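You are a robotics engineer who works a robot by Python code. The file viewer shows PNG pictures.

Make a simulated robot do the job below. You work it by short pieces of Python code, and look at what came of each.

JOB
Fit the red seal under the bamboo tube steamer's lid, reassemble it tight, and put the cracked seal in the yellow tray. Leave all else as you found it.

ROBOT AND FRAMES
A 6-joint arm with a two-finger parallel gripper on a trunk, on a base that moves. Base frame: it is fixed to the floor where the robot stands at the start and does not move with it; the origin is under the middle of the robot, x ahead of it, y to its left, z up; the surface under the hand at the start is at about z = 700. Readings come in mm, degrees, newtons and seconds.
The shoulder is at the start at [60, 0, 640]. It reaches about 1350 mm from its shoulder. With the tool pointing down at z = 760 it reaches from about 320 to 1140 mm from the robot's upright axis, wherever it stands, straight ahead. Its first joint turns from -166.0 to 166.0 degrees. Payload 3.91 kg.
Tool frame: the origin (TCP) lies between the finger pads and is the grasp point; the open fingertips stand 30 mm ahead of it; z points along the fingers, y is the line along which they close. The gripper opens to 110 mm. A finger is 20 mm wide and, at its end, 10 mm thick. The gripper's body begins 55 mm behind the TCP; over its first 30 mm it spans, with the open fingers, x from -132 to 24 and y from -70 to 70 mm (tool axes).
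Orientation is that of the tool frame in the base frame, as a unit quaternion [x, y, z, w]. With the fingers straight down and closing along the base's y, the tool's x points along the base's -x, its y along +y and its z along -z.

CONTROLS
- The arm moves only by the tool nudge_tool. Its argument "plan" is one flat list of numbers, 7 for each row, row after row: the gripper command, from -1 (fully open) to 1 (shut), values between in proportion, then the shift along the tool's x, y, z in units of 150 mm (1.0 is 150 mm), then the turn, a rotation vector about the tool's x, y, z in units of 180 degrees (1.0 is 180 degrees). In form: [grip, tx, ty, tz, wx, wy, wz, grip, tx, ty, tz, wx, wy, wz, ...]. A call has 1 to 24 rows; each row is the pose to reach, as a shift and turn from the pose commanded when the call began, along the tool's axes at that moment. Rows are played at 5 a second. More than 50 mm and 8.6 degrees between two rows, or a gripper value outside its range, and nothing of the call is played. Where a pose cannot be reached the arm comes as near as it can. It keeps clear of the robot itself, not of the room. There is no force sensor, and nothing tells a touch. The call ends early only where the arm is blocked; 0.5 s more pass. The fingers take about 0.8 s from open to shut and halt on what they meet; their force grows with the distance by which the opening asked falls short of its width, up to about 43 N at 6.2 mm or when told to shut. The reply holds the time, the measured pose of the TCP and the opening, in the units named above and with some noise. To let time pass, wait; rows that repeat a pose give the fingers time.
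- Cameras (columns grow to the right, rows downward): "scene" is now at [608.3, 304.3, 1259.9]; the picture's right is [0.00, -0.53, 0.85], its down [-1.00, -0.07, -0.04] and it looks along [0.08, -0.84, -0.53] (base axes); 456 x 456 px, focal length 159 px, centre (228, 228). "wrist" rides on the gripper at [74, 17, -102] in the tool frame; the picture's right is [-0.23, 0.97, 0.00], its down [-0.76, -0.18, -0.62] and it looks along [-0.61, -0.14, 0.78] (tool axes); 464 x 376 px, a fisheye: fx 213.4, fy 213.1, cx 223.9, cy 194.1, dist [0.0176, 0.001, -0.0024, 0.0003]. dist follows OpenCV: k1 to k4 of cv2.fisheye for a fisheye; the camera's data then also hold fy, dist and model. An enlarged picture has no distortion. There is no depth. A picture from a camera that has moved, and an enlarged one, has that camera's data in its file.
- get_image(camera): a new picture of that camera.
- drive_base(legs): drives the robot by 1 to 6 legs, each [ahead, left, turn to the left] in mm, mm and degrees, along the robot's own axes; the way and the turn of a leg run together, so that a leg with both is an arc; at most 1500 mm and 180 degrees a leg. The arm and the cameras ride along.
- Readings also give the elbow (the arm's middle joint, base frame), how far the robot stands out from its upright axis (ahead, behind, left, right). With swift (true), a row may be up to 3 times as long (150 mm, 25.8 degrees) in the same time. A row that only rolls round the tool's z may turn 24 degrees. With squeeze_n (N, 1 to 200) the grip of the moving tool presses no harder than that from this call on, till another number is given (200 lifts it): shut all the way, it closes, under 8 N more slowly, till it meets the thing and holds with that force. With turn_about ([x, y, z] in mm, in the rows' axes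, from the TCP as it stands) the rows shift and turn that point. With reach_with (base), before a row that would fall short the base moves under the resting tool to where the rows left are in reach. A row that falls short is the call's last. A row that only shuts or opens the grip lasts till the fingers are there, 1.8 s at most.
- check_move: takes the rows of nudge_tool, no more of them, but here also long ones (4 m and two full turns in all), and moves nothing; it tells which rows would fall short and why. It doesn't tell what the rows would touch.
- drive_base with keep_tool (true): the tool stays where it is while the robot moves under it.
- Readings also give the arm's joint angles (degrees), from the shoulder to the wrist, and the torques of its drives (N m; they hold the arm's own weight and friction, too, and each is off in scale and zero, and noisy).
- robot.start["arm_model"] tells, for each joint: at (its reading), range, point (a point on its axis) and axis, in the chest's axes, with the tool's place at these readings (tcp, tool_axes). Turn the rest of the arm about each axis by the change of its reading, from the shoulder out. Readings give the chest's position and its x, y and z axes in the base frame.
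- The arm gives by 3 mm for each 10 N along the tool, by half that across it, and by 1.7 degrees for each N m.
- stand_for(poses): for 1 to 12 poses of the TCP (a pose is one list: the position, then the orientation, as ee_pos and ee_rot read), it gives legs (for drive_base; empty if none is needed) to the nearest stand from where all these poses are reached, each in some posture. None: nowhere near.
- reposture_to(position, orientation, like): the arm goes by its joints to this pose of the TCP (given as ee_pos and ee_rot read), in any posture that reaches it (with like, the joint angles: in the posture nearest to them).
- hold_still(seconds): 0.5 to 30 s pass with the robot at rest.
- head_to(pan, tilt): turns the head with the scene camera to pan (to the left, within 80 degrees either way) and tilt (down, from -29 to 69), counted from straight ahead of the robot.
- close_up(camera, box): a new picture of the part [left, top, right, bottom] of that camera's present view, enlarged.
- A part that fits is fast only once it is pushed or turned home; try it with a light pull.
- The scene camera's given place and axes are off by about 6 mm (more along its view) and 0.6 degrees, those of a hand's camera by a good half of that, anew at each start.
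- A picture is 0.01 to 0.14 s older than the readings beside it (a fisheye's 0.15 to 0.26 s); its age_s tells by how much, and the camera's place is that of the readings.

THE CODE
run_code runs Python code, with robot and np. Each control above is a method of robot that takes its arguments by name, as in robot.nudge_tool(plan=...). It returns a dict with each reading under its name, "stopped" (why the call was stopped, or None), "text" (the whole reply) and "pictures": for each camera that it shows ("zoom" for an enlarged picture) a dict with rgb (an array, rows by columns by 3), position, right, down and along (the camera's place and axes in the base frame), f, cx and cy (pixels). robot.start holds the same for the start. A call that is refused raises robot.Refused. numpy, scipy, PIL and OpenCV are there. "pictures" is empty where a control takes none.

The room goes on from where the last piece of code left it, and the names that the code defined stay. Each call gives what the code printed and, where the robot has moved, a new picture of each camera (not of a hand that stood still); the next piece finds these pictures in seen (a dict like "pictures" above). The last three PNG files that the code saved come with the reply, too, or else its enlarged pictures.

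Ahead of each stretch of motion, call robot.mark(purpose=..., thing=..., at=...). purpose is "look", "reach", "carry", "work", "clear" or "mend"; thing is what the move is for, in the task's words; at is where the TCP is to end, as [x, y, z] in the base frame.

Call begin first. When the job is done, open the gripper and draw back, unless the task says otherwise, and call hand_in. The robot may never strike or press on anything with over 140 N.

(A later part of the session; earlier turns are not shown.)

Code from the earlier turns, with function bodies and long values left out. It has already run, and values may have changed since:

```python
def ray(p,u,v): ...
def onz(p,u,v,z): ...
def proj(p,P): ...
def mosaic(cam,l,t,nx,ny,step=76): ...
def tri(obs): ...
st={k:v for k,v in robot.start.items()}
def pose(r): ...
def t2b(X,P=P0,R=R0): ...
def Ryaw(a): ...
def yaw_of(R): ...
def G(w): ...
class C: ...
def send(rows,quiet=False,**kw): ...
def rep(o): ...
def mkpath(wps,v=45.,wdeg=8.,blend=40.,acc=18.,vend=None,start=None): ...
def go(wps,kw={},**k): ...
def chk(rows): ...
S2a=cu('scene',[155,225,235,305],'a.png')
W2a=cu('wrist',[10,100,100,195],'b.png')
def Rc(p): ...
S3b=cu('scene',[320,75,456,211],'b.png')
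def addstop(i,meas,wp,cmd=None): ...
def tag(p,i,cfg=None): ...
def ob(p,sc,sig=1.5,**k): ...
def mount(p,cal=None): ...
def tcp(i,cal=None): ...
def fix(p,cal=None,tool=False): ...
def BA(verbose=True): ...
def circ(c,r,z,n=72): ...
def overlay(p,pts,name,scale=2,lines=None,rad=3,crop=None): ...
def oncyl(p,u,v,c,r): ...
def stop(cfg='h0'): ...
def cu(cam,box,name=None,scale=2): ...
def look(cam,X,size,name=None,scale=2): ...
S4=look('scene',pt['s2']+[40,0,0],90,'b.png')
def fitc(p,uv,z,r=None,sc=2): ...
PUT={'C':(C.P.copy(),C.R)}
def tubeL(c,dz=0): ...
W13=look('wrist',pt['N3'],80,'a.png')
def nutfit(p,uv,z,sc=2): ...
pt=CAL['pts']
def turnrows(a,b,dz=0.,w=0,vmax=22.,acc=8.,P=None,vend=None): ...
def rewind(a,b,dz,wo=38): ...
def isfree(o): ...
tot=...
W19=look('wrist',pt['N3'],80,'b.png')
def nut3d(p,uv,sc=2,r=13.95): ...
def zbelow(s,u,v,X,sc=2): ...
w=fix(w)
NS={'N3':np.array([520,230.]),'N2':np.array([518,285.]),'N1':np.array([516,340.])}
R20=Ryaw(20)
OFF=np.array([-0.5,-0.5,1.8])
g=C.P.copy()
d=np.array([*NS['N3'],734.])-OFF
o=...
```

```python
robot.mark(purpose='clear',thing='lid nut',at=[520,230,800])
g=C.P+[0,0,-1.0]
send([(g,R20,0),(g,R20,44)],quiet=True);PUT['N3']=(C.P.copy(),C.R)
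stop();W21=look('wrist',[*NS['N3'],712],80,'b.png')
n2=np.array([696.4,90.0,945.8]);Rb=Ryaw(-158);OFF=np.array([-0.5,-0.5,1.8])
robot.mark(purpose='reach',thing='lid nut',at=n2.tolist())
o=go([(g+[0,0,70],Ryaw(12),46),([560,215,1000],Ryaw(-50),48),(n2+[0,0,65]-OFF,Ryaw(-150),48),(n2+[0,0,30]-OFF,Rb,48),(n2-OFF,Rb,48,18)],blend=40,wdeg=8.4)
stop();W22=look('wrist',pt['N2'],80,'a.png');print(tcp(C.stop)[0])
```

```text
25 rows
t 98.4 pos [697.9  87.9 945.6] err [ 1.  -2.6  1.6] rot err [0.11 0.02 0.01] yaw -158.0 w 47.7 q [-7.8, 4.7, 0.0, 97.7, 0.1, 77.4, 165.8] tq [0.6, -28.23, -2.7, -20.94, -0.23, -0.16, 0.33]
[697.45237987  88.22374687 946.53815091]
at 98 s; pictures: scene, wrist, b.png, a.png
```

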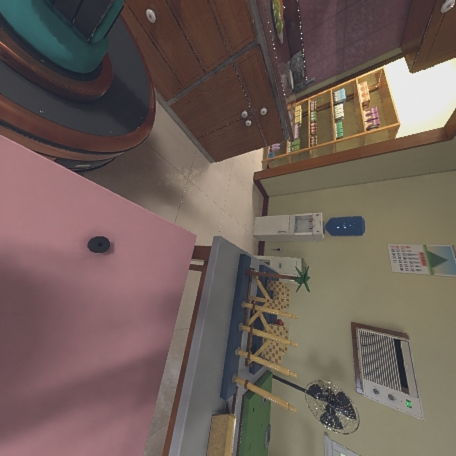

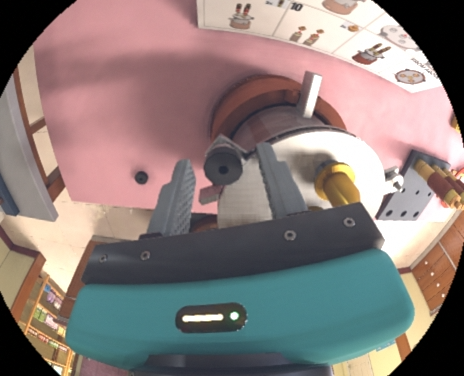

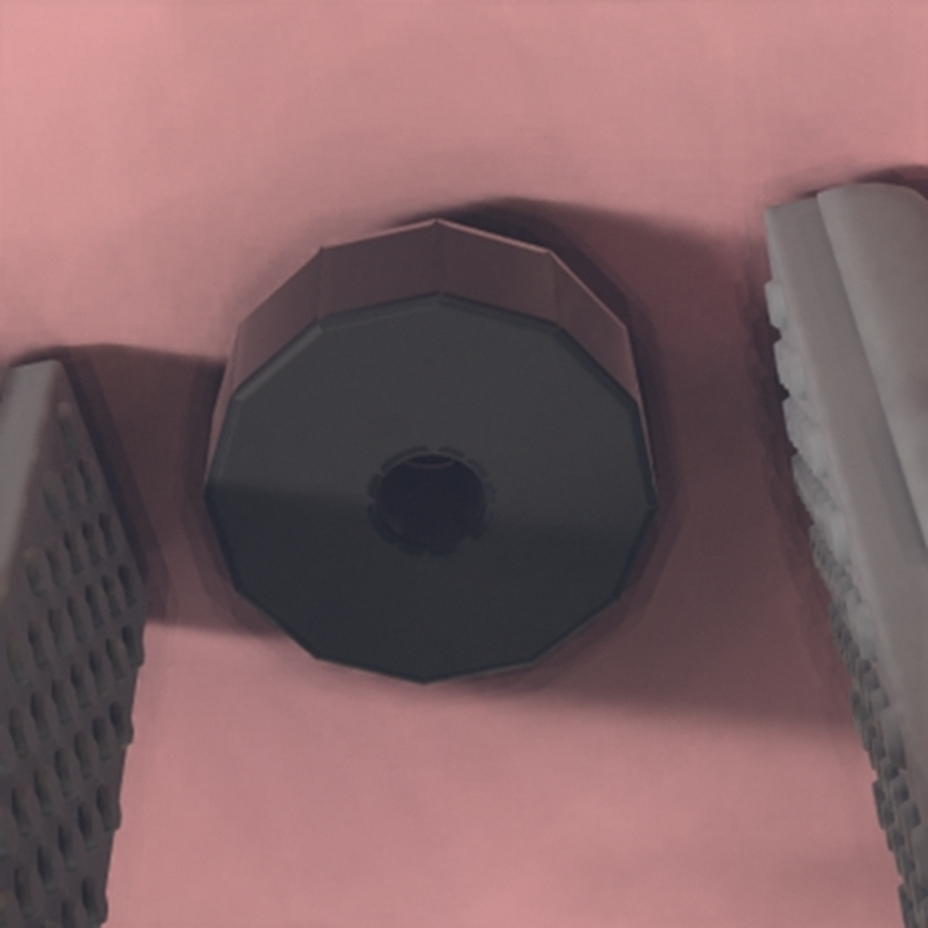

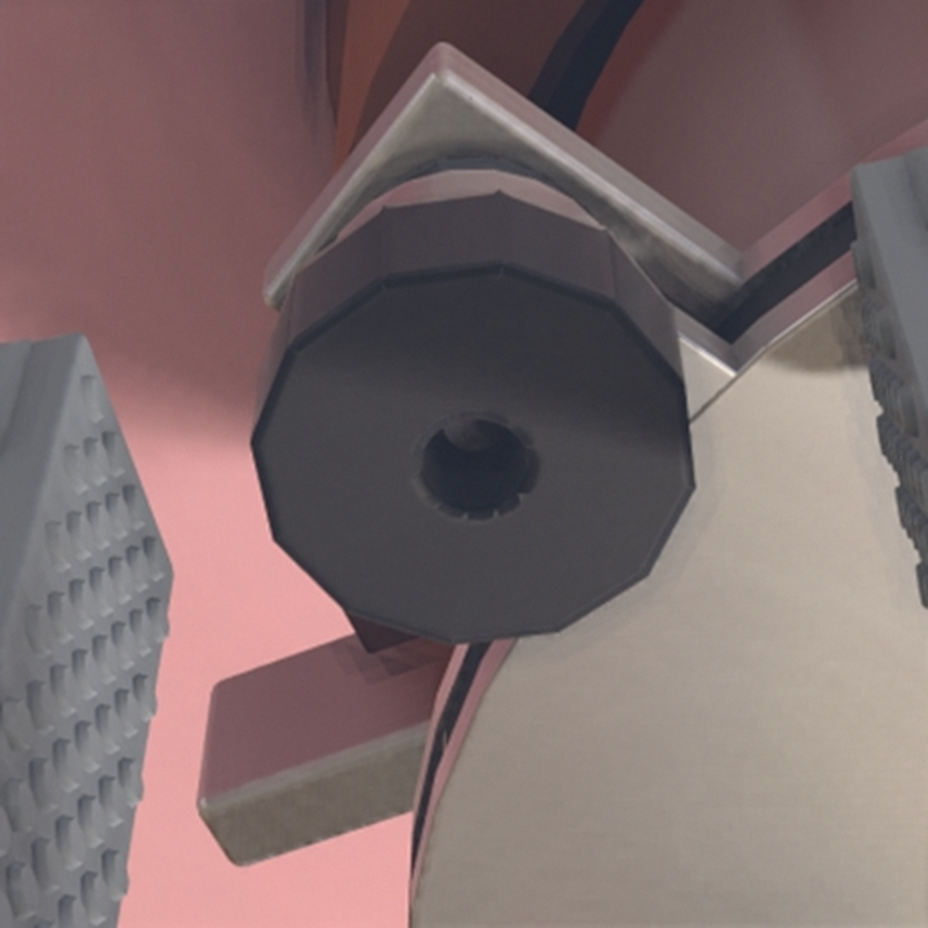

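```python
print(nut3d(W21,[(205,492),(235,395),(320,321),(439,293),(555,323),(636,401),(657,506),(619,596),(533,663),(424,685),(315,658),(236,587)]))
uv=[(251,441),(290,345),(385,280),(502,263),(611,299),(683,381),(695,488),(648,574),(558,632),(450,644),(343,608),(273,539)]
print(nut3d(W22,uv),nutfit(W22,uv,926.6))
W22b=look('wrist',pt['N3']-[0,0,12],62,'a.png');W22c=look('wrist',[*NS['N3'],706],62,'b.png');S22=look('scene',[*NS['N3'],706],50,'c.png')
```

```text
(array([520.37, 228.12, 714.16]), array([ 1.34, -0.25, 18.18]), np.float64(5.2))
(array([697.24,  89.45, 926.06]), array([ 0.25, -1.15, 20.48]), np.float64(2.3)) (array([697.57925077,  89.50129448, 926.6       ]), np.float64(13.890360634168685), np.float64(2.3171899135238205), array([474.12046303, 463.53131817]))
at 98 s; pictures: a.png, b.png, c.png
```

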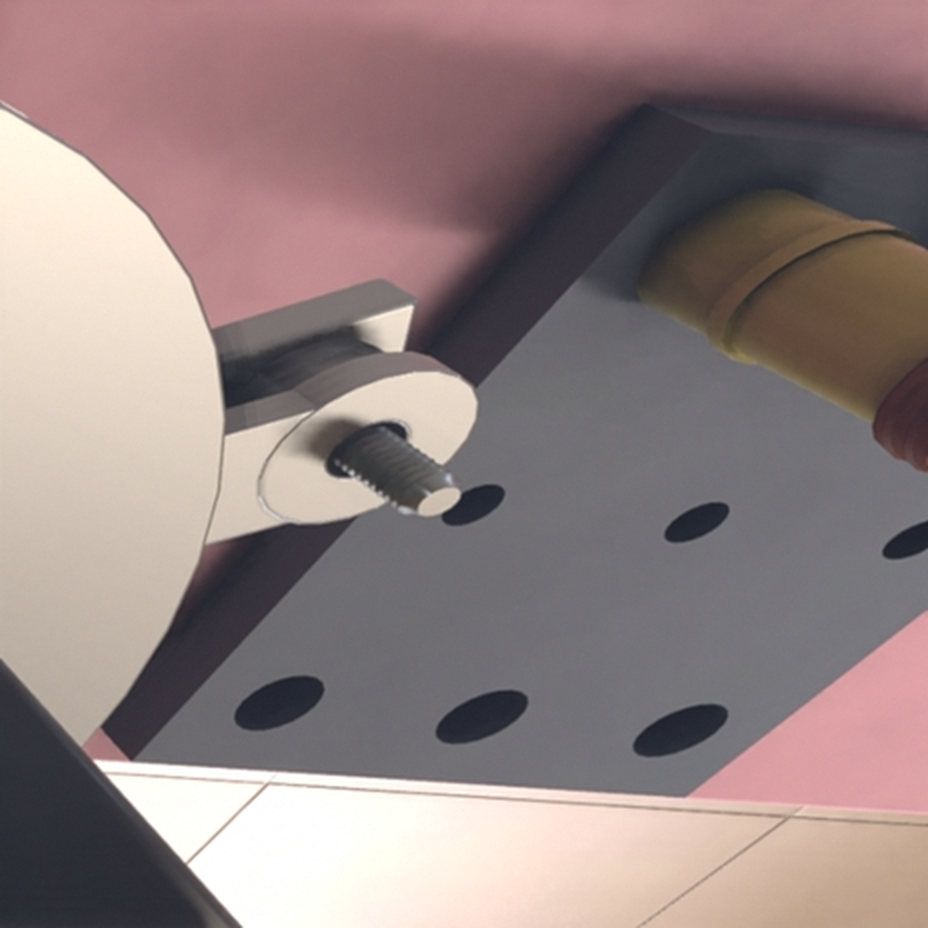

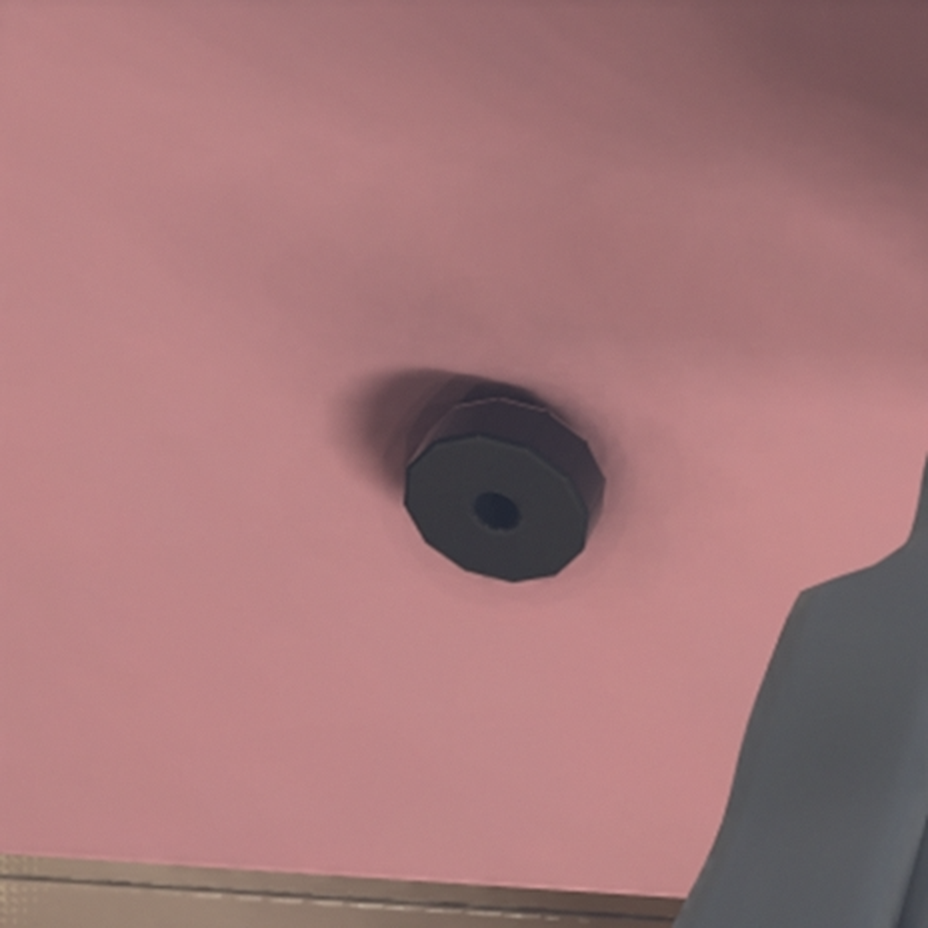

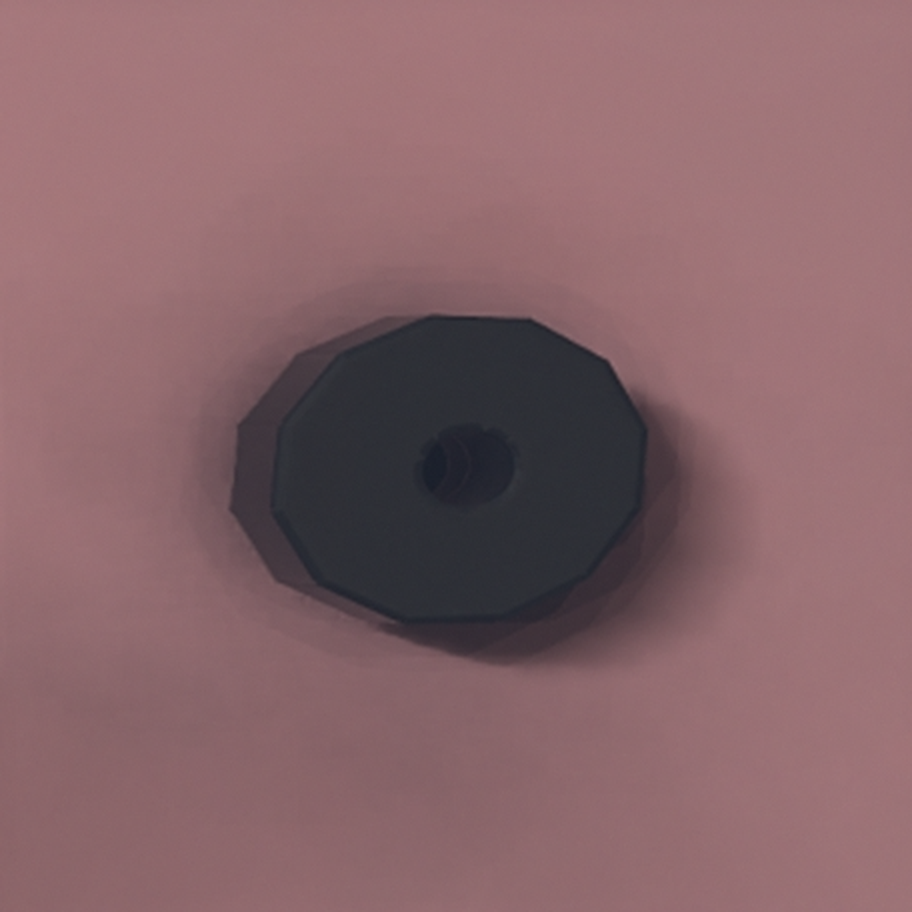

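```python
def unscrew(a,b,first=None):
    tot=0
    for k in range(6):
        a0=first if (k==0 and first is not None) else a
        dz=0.9 if k<3 else 3.9
        o=send(turnrows(a0,b,dz));tot+=b-a0
        if k>=3 and isfree(o):break
        o=rewind(b,a,0 if k<3 else -3.0)
    print('total',tot,'free',isfree(o));return o
robot.mark(purpose='work',thing='lid nut',at=[697,89.5,951])
g=C.P+[-0.3,1.3,0]
o=send([(g,Rb,32),(g,Rb,0)])
o=unscrew(-158,172)
stop();W23=look('wrist',pt['N2']+[0,0,5],80,'a.png');print(tcp(C.stop)[0])
```

```text
t 99.0 pos [697.   89.3 945.5] err [ 0.4 -2.5  1.5] rot err [0.09 0.13 0.01] yaw -158.0 w 26.2 q [-8.0, 4.8, 0.0, 97.7, 0.1, 77.5, 166.0] tq [0.49, -26.53, -2.3, -22.35, -0.17, -0.72, 0.33]
t 103.0 pos [695.9  89.6 947. ] err [-0.7 -2.2  2.1] rot err [ 0.1  -0.24 -0.15] yaw 171.9 w 26.2 q [-8.0, 4.6, 0.0, 97.8, 0.1, 77.1, -164.0] tq [-1.07, -27.67, -2.47, -20.87, 0.17, -0.18, 0.37]
t 107.9 pos [696.1  89.7 947. ] err [-0.5 -2.1  2.1] rot err [ 0.25 -0.07 -0.21] yaw -158.2 w 26.2 q [-8.0, 4.7, 0.0, 97.7, 0.2, 77.4, 166.1] tq [0.93, -29.69, -2.29, -22.41, -0.18, 0.27, 0.31]
t 111.9 pos [696.1  90.2 946.8] err [-0.5 -1.6  1. ] rot err [ 0.23 -0.02 -0.15] yaw 171.9 w 26.2 q [-8.0, 4.6, 0.0, 97.7, 0.2, 77.4, -163.9] tq [-0.93, -29.03, -2.89, -23.37, -0.01, -0.18, 0.27]
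t 116.9 pos [696.3  90.5 947.3] err [-0.3 -1.3  1.5] rot err [-0.11 -0.02  0.01] yaw -158.0 w 26.2 q [-8.1, 4.7, 0.0, 97.6, -0.2, 77.5, 166.1] tq [0.44, -28.16, -2.27, -21.03, -0.22, -0.22, 0.42]
t 120.9 pos [695.5  90.4 947.9] err [-1.1 -1.4  1.2] rot err [-0.01 -0.11  0.09] yaw 172.1 w 26.2 q [-8.1, 4.6, 0.0, 97.5, 0.0, 77.5, -164.0] tq [-0.59, -27.37, -2.38, -21.54, 0.29, 0.04, 0.33]
t 125.5 pos [696.6  90.2 948.8] err [ 0.  -1.6  2.1] rot err [-0.13  0.09  0.15] yaw -157.9 w 26.2 q [-8.2, 4.7, 0.0, 97.5, -0.1, 77.7, 166.0] tq [0.61, -28.13, -3.05, -20.6, -0.25, -0.24, 0.32]
t 129.6 pos [695.9  90.1 949.7] err [-0.7 -1.7 -0.9] rot err [-0.14 -0.34 -0.15] yaw 171.9 w 26.1 q [-8.1, 4.5, 0.0, 97.5, -0.1, 77.6, -163.7] tq [0.12, -32.14, -2.29, -25.02, 0.13, -0.04, 0.21]
t 134.4 pos [697.   90.6 949.3] err [ 0.4 -1.2  1.7] rot err [ 0.02 -0.11 -0.1 ] yaw -158.1 w 26.1 q [-8.1, 4.6, 0.0, 97.5, 0.0, 77.6, 166.1] tq [1.18, -30.06, -2.48, -22.51, -0.21, -0.19, 0.3]
t 138.4 pos [696.2  89.6 954.7] err [-0.4 -2.2  3.2] rot err [-0.   -0.   -0.15] yaw 171.9 w 26.1 q [-8.1, 4.6, 0.0, 97.0, 0.0, 78.3, -163.8] tq [0.57, -28.12, -2.78, -21.75, -0.26, -0.15, 0.41]
total 1650 free True
[696.26744531  89.58267684 954.31574373]
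at 138 s; pictures: scene, wrist, a.png
```

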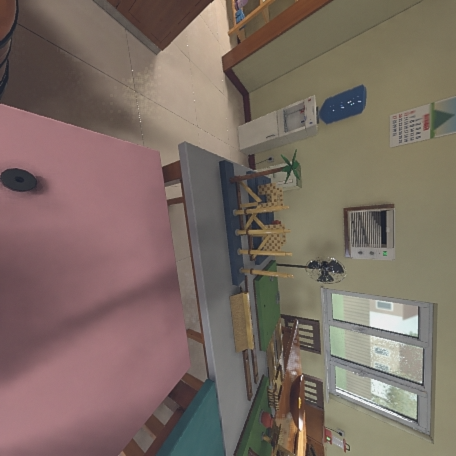

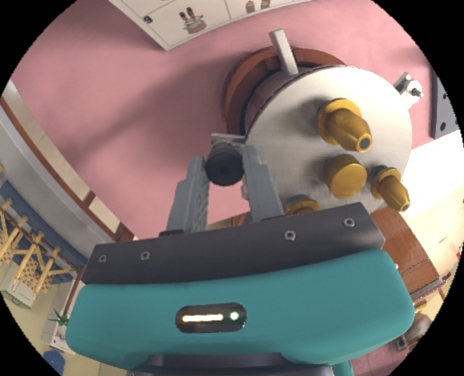

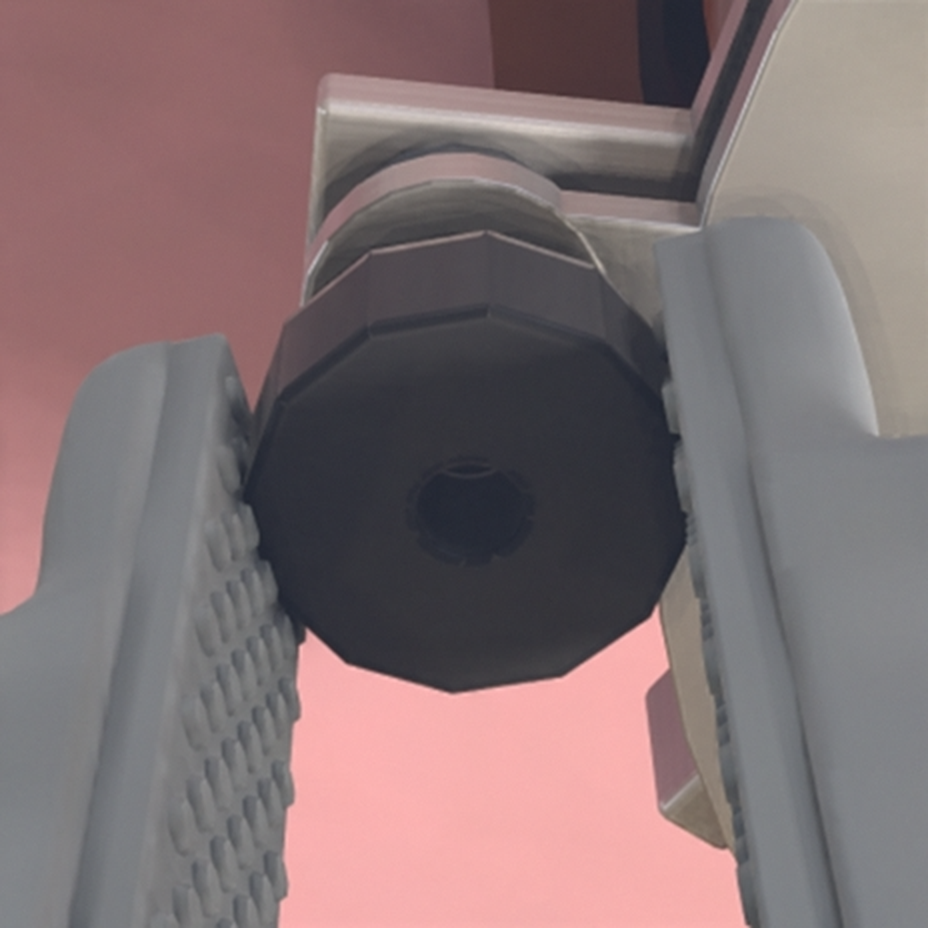

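```python
robot.mark(purpose='carry',thing='lid nut',at=[518,285,734])
g=C.P.copy();d=np.array([*NS['N2'],733.6])-OFF
o=go([(g+[0,0,22],C.R,0,14),(g+[0,0,70],Ryaw(160),0),([560,270,970],Ryaw(70)),(d+[0,0,70],R20),(d+[0,0,14],R20,None,25),(d,R20,None,7)],blend=45,wdeg=8.5)
robot.mark(purpose='clear',thing='lid nut',at=[518,285,800])
g=C.P.copy();send([(g,R20,44)],quiet=True);PUT['N2']=(C.P.copy(),C.R)
stop();W24=look('wrist',[*NS['N2'],712],80,'b.png')
n1=np.array([544.7,-5.6,945.8]);Rc1=Ryaw(-42.7)
robot.mark(purpose='reach',thing='lid nut',at=n1.tolist())
o=go([(g+[0,0,70],Ryaw(18),46),([510,230,1010],Ryaw(-5),48),(n1+[0,0,70]-OFF,Rc1,48),(n1+[0,0,30]-OFF,Rc1,48),(n1-OFF,Rc1,48,18)],blend=40,wdeg=8.4)
stop();W25=look('wrist',pt['N1'],80,'a.png');print(tcp(C.stop)[0])
```

```text
25 rows
t 145.2 pos [519.1 284.  733.1] err [ 0.6 -1.5  1.3] rot err [ 0.    0.   -0.08] yaw 19.9 w 26.1 q [-31.7, 2.3, 0.0, 124.3, 0.0, 53.1, 11.8] tq [0.94, -23.65, -2.31, -19.07, -0.38, -0.5, 0.37]
16 rows
t 149.7 pos [546.   -5.4 947. ] err [ 0.8 -0.3  3. ] rot err [-0.04 -0.11 -0.01] yaw -42.7 w 47.3 q [0.8, -10.3, 0.0, 113.4, 0.1, 76.8, 41.9] tq [0.3, -12.84, -2.71, -21.14, -0.36, -0.42, 0.34]
[545.71426724  -6.17224247 946.84967389]
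at 150 s; pictures: scene, wrist, b.png, a.png
```

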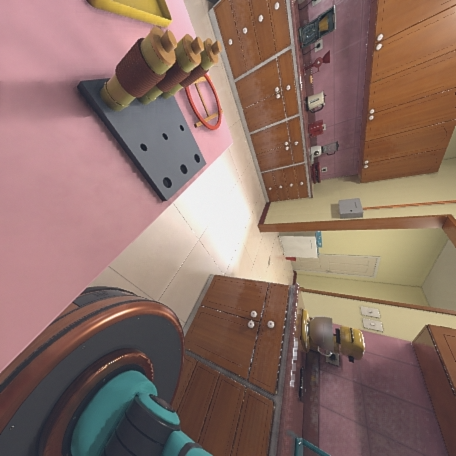

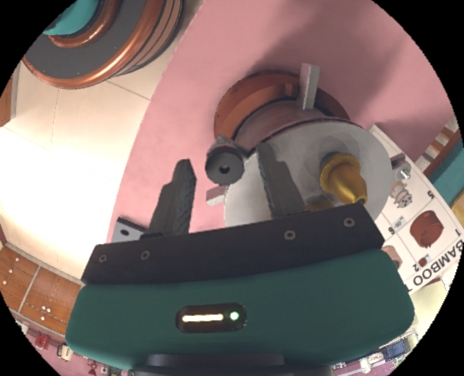

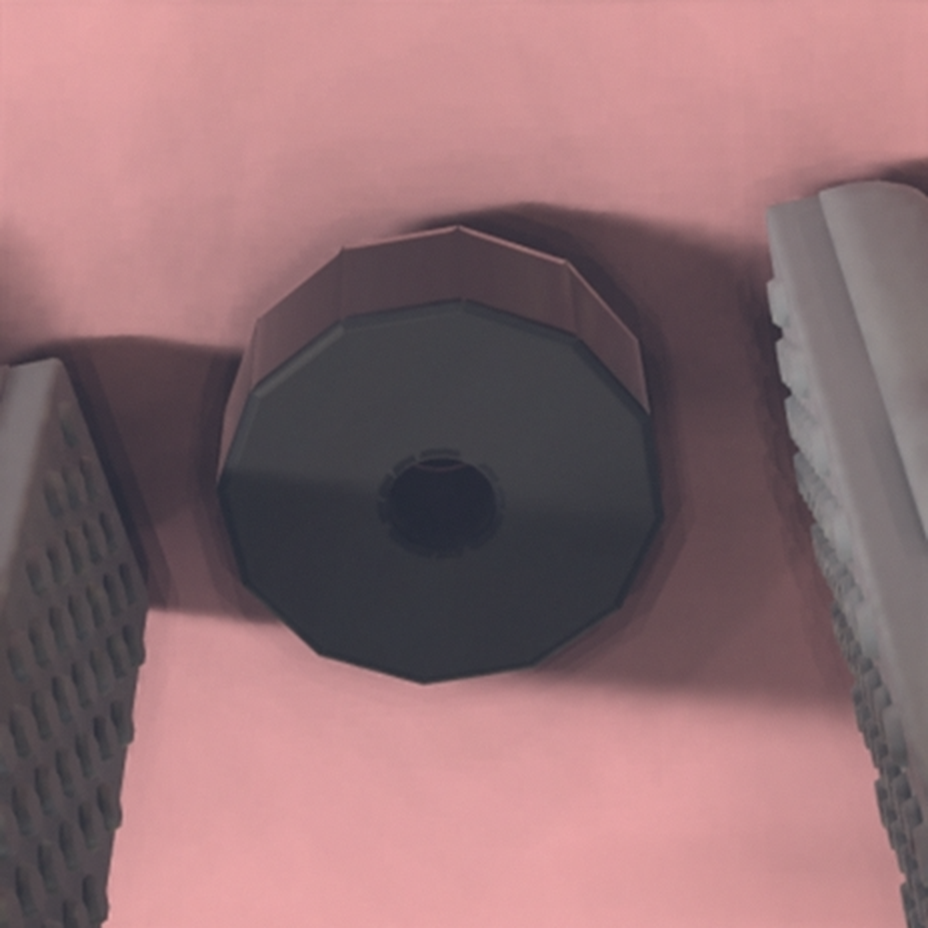

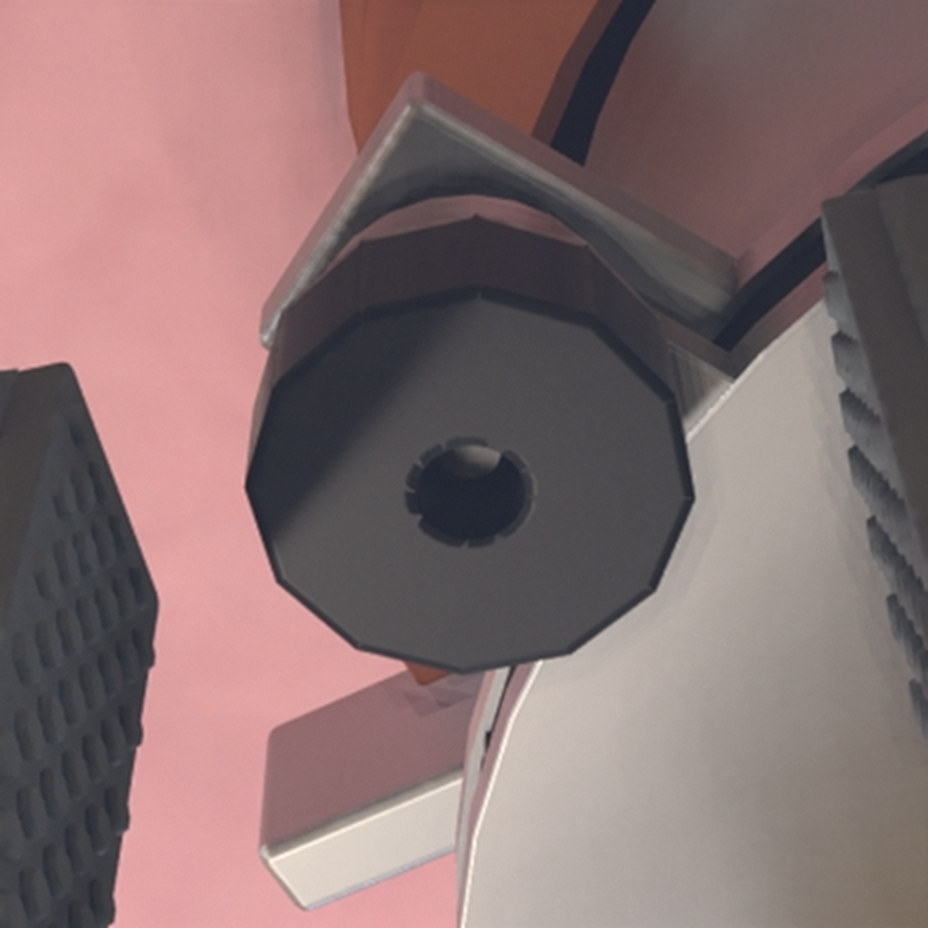

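```python
NUTP={'N3':(np.array([520.4,228.1,714.2]),5.2)}
c,t,a=nut3d(W24,[(217,488),(254,392),(342,322),(462,299),(576,335),(649,415),(663,520),(620,606),(532,667),(422,685),(317,655),(243,581)]);print(c,t,a);NUTP['N2']=(c,a)
uv=[(245,485),(276,387),(362,314),(479,286),(594,315),(672,394),(694,498),(657,589),(572,655),(465,674),(357,649),(278,581)]
c,t,a=nut3d(W25,uv);print(c,t,a)
d=c-tcp(C.stop)[0];print(d)
assert np.linalg.norm(d[:2])<3
W25b=look('wrist',pt['N2']-[0,0,12],62,'b.png')
robot.mark(purpose='work',thing='lid nut',at=[544.7,-5.6,951])
g=C.P+[d[0],d[1],0]
o=send([(g,Rc1,32),(g,Rc1,0)])
o=send(turnrows(-42.7,165,0.6))
for k in range(4):
    o=rewind(165,-165,0)
    o=send(turnrows(-165,165,0.9 if k<3 else 3.9))
print(isfree(o))
stop();W26=look('wrist',pt['N1']+[0,0,5],80,'a.png');print(tcp(C.stop)[0])
```

```text
[518.72 283.81 714.01] [ 0.13  0.05 19.36] 2.4
[545.14  -5.46 927.58] [ 0.9   0.12 19.27] 2.7
[ -0.57426724   0.71224247 -19.26967389]
t 150.7 pos [545.6  -5.5 946.9] err [ 1.  -1.1  2.9] rot err [ 0.    0.   -0.01] yaw -42.7 w 26.2 q [0.7, -10.3, 0.0, 113.4, 0.0, 76.9, 41.9] tq [-0.32, -13.15, -2.37, -21.57, 0.0, -0.53, 0.34]
t 154.1 pos [544.   -6.2 947.5] err [-0.6 -1.8  2.9] rot err [-0.11  0.01  0.07] yaw 165.1 w 26.2 q [0.7, -10.5, 0.0, 113.4, -0.1, 76.9, -165.7] tq [0.34, -12.72, -2.32, -21.08, 0.02, -0.24, 0.37]
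t 158.7 pos [544.4  -5.7 947.1] err [-0.2 -1.3  2.5] rot err [0.11 0.01 0.17] yaw -164.8 w 26.2 q [0.7, -10.4, 0.0, 113.4, 0.1, 76.9, 164.2] tq [-0.31, -13.54, -1.69, -20.46, 0.29, -0.15, 0.27]
t 162.7 pos [544.7  -6.6 947.1] err [ 0.1 -2.2  1.6] rot err [-0.13 -0.1  -0.17] yaw 164.8 w 26.2 q [0.5, -10.5, 0.0, 113.4, -0.2, 76.9, -165.3] tq [-0.28, -12.61, -2.46, -20.98, 0.07, -0.04, 0.34]
t 167.3 pos [545.2  -6.3 947.1] err [ 0.6 -1.9  1.6] rot err [-0.1  -0.13  0.17] yaw -164.8 w 26.2 q [0.7, -10.5, 0.0, 113.4, -0.1, 76.9, 164.3] tq [0.88, -12.28, -2.36, -21.4, -0.28, -0.23, 0.26]
t 171.3 pos [545.5  -5.2 948.6] err [ 0.9 -0.8  2.2] rot err [-0.24 -0.08 -0.17] yaw 164.8 w 26.2 q [0.6, -10.5, 0.0, 113.3, -0.2, 77.0, -165.3] tq [-0.69, -12.97, -2.23, -20.82, 0.18, -0.26, 0.28]
t 175.9 pos [545.8  -4.4 948. ] err [ 1.2 -0.   1.6] rot err [-0.13  0.1  -0.18] yaw -165.2 w 26.2 q [0.6, -10.4, 0.0, 113.2, -0.1, 77.1, 164.6] tq [0.66, -13.63, -2.21, -21.05, -0.31, 0.09, 0.33]
t 179.9 pos [544.7  -6.2 947.8] err [ 0.1 -1.8  0.5] rot err [-0.13 -0.1  -0.06] yaw 164.9 w 26.2 q [0.6, -10.5, 0.0, 113.2, -0.1, 77.0, -165.6] tq [0.01, -12.52, -2.18, -21.0, 0.04, -0.04, 0.34]
t 184.6 pos [544.7  -6.2 948.2] err [ 0.1 -1.8  0.9] rot err [ 0.    0.   -0.05] yaw -165.1 w 26.2 q [0.6, -10.4, 0.0, 113.1, -0.1, 77.2, 164.4] tq [1.54, -12.56, -2.6, -21.11, -0.33, -0.16, 0.32]
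t 188.5 pos [544.3  -5.4 953.1] err [-0.3 -1.   1.9] rot err [ 0.2  -0.26 -0.17] yaw 164.8 w 26.2 q [0.7, -10.6, 0.0, 112.9, 0.0, 77.4, -165.6] tq [1.02, -13.49, -2.75, -21.64, -0.1, -0.18, 0.32]
True
[544.04631388  -5.09998272 953.1804173 ]
at 189 s; pictures: scene, wrist, b.png, a.png
```

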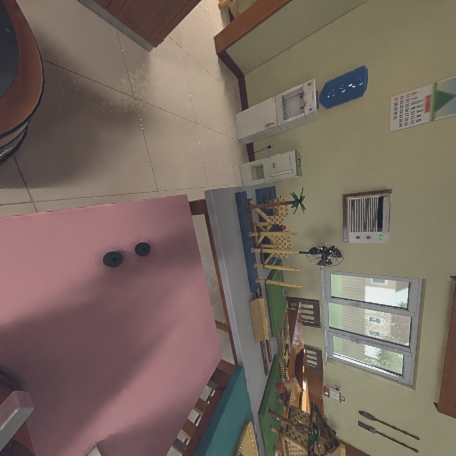

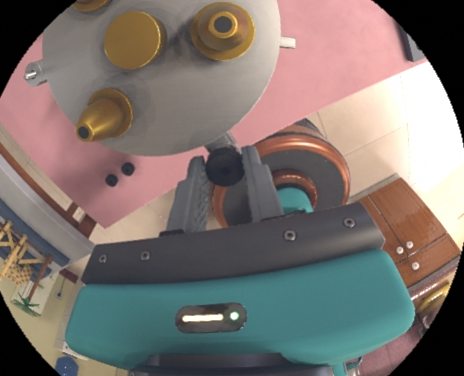

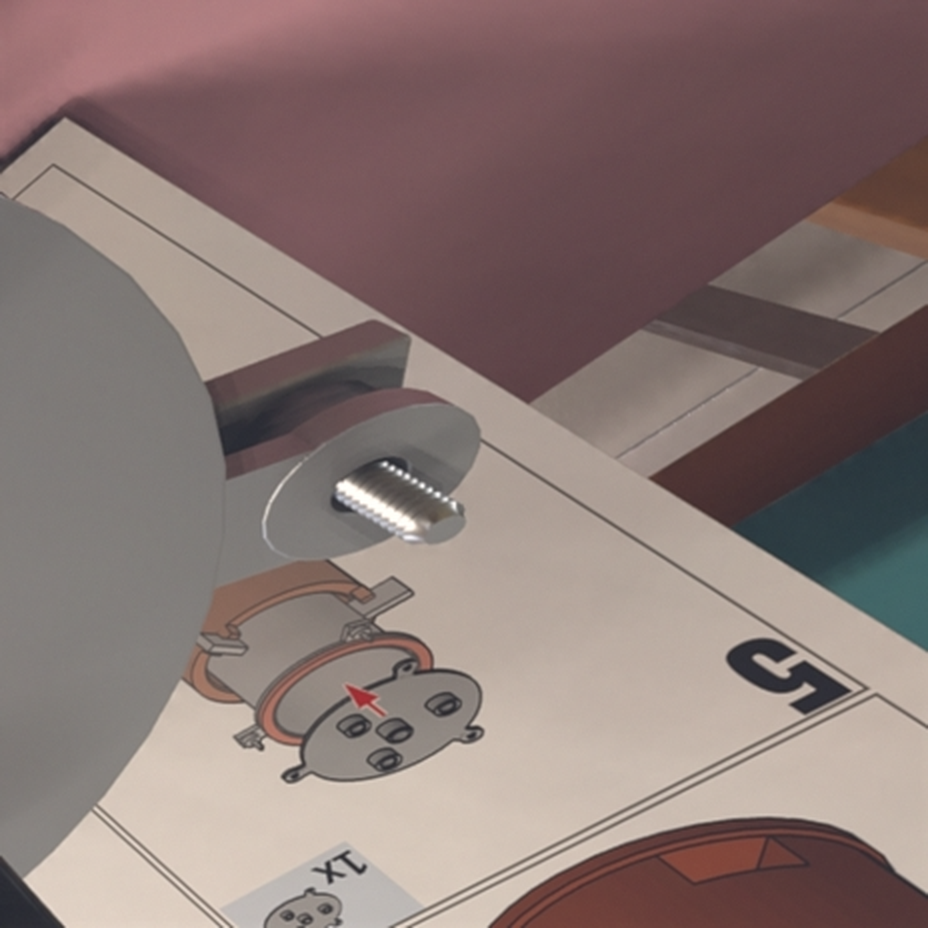

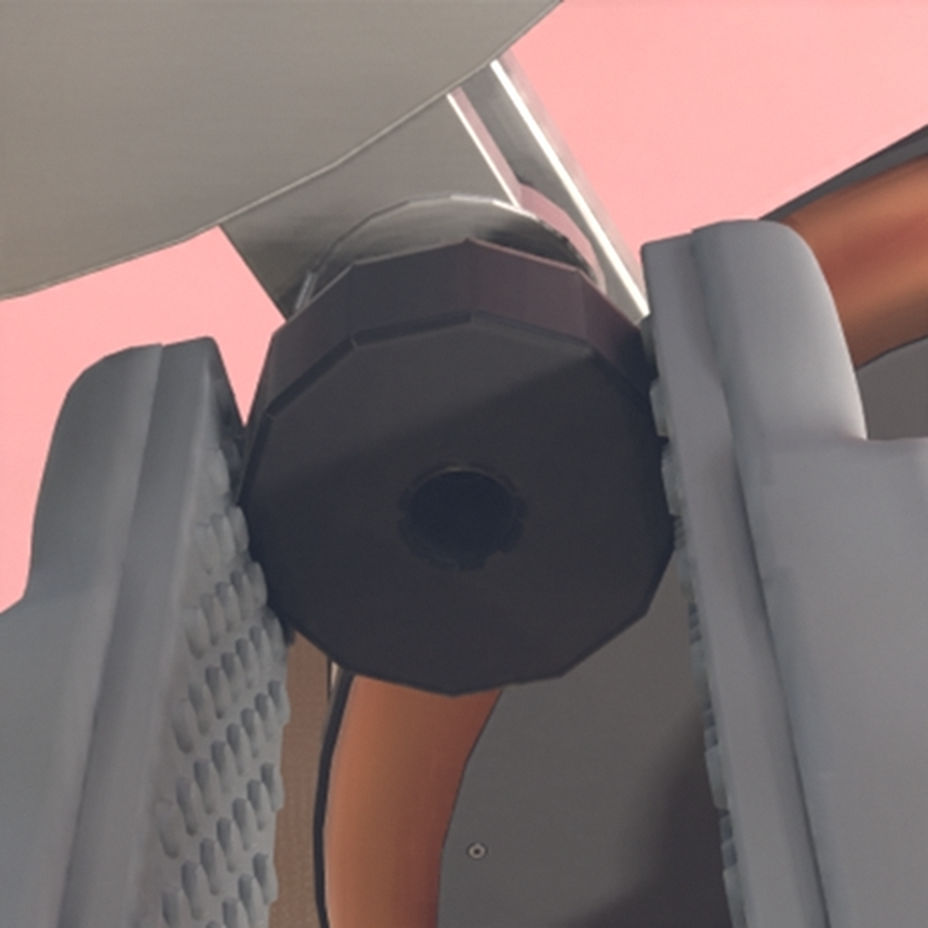

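```python
robot.mark(purpose='carry',thing='lid nut',at=[516,340,733])
g=C.P.copy();d=np.array([*NS['N1'],733.0])-OFF
o=go([(g+[0,0,22],C.R,0,14),(g+[0,0,75],Ryaw(155),0),([510,290,1000],Ryaw(65)),(d+[0,0,70],R20),(d+[0,0,14],R20,None,25),(d,R20,None,7)],blend=45,wdeg=8.5)
robot.mark(purpose='clear',thing='lid nut',at=[516,340,800])
g=C.P.copy();send([(g,R20,44)],quiet=True);PUT['N1']=(C.P.copy(),C.R)
stop();W27=look('wrist',[*NS['N1'],712],80,'b.png')
cp=np.array([649.5,-2.0,946.5]);RL=Ryaw(2.3)
robot.mark(purpose='reach',thing='lid',at=cp.tolist())
o=go([(g+[0,0,70],Ryaw(18),45),([540,250,1030],Ryaw(10),45),(cp+[0,0,110]-OFF,RL,45),(cp+[0,0,52]-OFF,RL,45,25)],blend=40,wdeg=8.4)
stop();W28=look('wrist',pt['cap'],150,'a.png');W28b=look('wrist',pt['N1']-[0,0,12],62,'c.png');print(tcp(C.stop)[0])
```

```text
25 rows
t 195.0 pos [516.7 339.6 733.9] err [ 0.2 -0.9  2.7] rot err [ 0.13 -0.09 -0.08] yaw 19.9 w 26.2 q [-36.6, 4.9, 0.0, 121.3, -0.1, 53.5, 16.7] tq [0.84, -26.69, -2.53, -18.76, -0.34, -0.38, 0.39]
17 rows
t 200.1 pos [ 648.8   -1.7 1000.1] err [-1.2 -0.2  3.4] rot err [ 0.    0.   -0.24] yaw 2.1 w 44.1 q [0.2, -0.9, 0.0, 98.5, -0.1, 82.3, -2.3] tq [0.29, -23.21, -2.48, -21.47, -0.39, -0.43, 0.33]
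[648.83470006  -1.84911741 999.94611263]
at 200 s; pictures: scene, wrist, b.png, a.png, c.png
```

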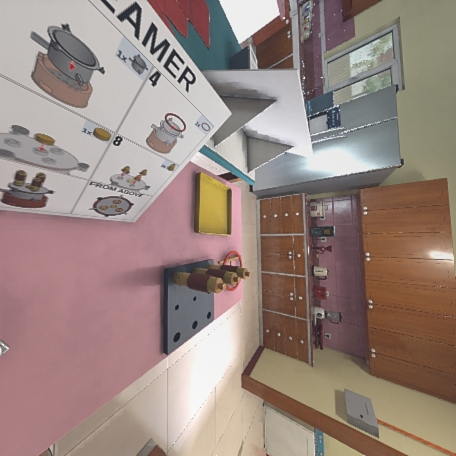

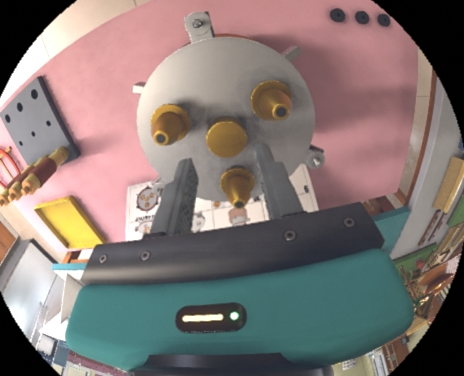

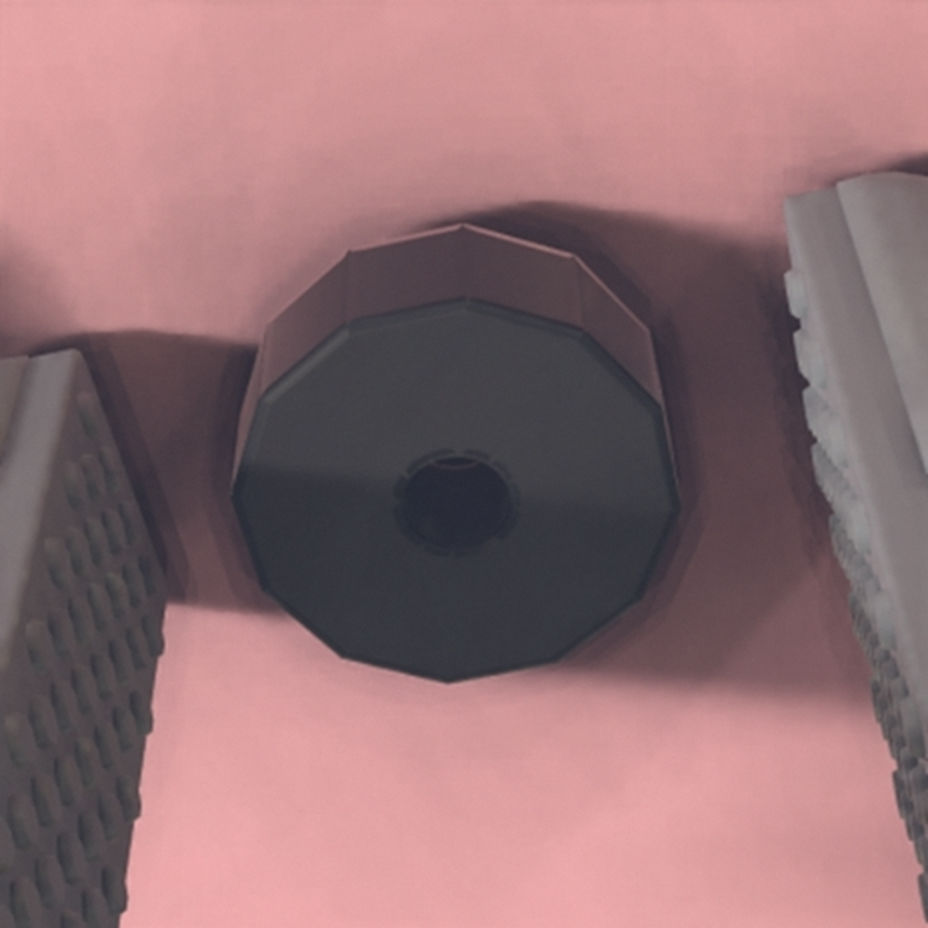

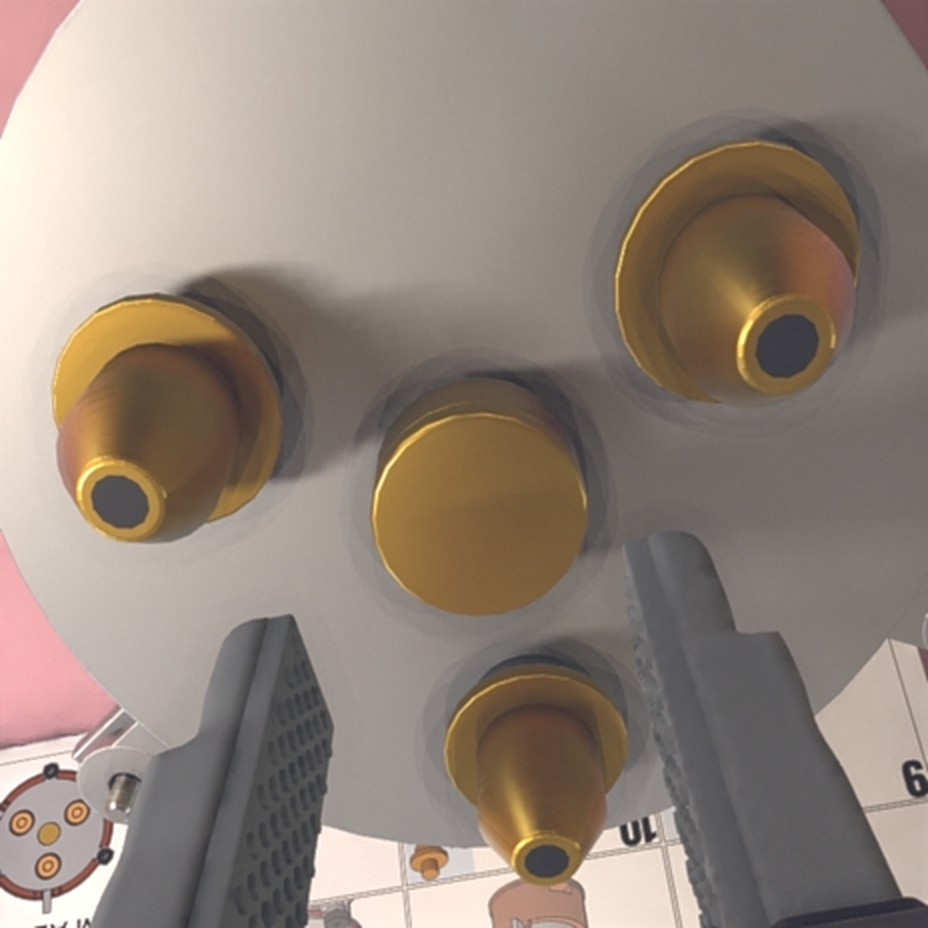

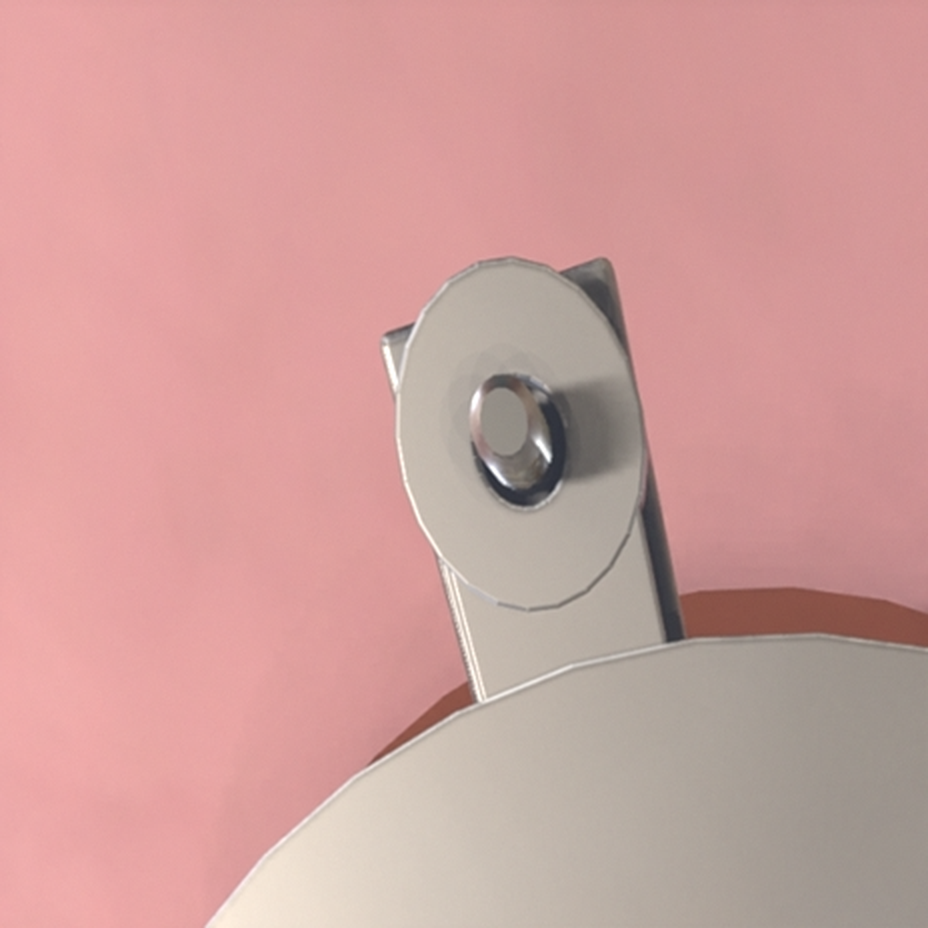

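```python
c,t,a=nut3d(W27,[(231,494),(263,398),(350,325),(467,297),(582,330),(660,406),(680,511),(641,598),(556,663),(448,683),(339,656),(261,587)]);print(c,t,a);NUTP['N1']=(c,a)
w=fix(W28)
print('cap',fitc(w,[(372,515),(395,450),(480,412),(555,440),(588,510),(560,585),(480,617),(400,580)],932.3))
for n,(u,v) in dict(zA=(787,346),zC=(120,501),zB=(547,860)).items(): print(n,onz(w,u/2,v/2,957.7).round(1))
W28c=look('wrist',pt['N2']-[0,0,12],62,'a.png')
w=fix(W28b);print('stud1',onz(w,252,210.5,921.5).round(1),'ear',fitc(w,[(510,257),(440,290),(397,420),(437,555),(530,610),(610,565),(644,440),(610,320)],911.5),
 'hole',fitc(w,[(535,510),(495,490),(560,485),(570,445),(555,395),(520,372)],911.5))
print('stud3',zbelow(fix(W22b),440,501,pt['N3']),zbelow(fix(W22b),368,449,pt['N3']),'stud2',zbelow(fix(W25b),444,526,pt['N2']),zbelow(fix(W25b),372,487,pt['N2']))
```

```text
[516.77 339.69 713.63] [-0.15 -0.26 19.11] 4.6
cap (array([6.4835e+02, 6.4000e-01, 1.7940e+01]), np.float64(0.42))
zA [621.   45.  957.7]
zC [624.5 -46.7 957.7]
zB [702.3   2.3 957.7]
stud1 [543.9  -3.9 921.5] ear (array([544.01,  -3.58,  10.9 ]), np.float64(0.16)) hole (array([544.  ,  -3.44,   4.2 ]), np.float64(0.18))
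stud3 [704.4 -90.4 921.2] [704.5 -90.4 911.3] stud2 [696.3  90.9 922.8] [696.3  90.6 913.7]
at 200 s; pictures: a.png
```

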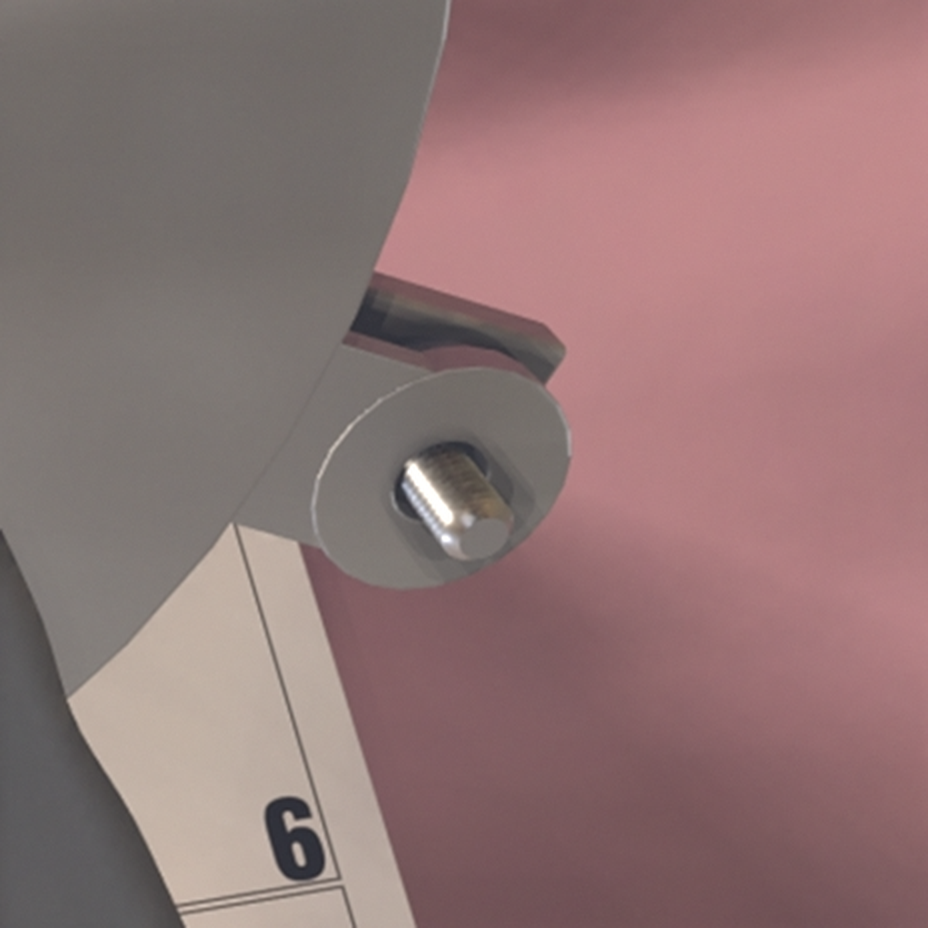

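```python
W28d=look('wrist',pt['s1']+[0,-30,0],95,'b.png');S28=look('scene',pt['s2'],90)
robot.mark(purpose='reach',thing='lid',at=[650,0.5,946.5])
g=C.P+[1.2,2.4,-53.3]
o=go([(g+[0,0,35],RL,44,18),(g,RL,44,14)],blend=8)
stop();W29=look('wrist',pt['cap'],190,'a.png');print(tcp(C.stop)[0])
overlay(fix(S28),[pt[n] for n in('h1','h2','h3','s1','s2','s3','cnl','cfl','cnr')],'c.png')
```

```text
4 rows
t 201.4 pos [650.2  -2.1 945.9] err [-1.  -3.   2.5] rot err [ 0.11  0.   -0.24] yaw 2.1 w 44.1 q [0.1, -0.3, 0.0, 103.5, -0.1, 76.7, -2.2] tq [0.77, -23.31, -3.13, -22.08, -0.36, -0.4, 0.4]
[649.97713247  -1.83428433 945.48846115]
at 201 s; pictures: scene, wrist, b.png, a.png, c.png
```

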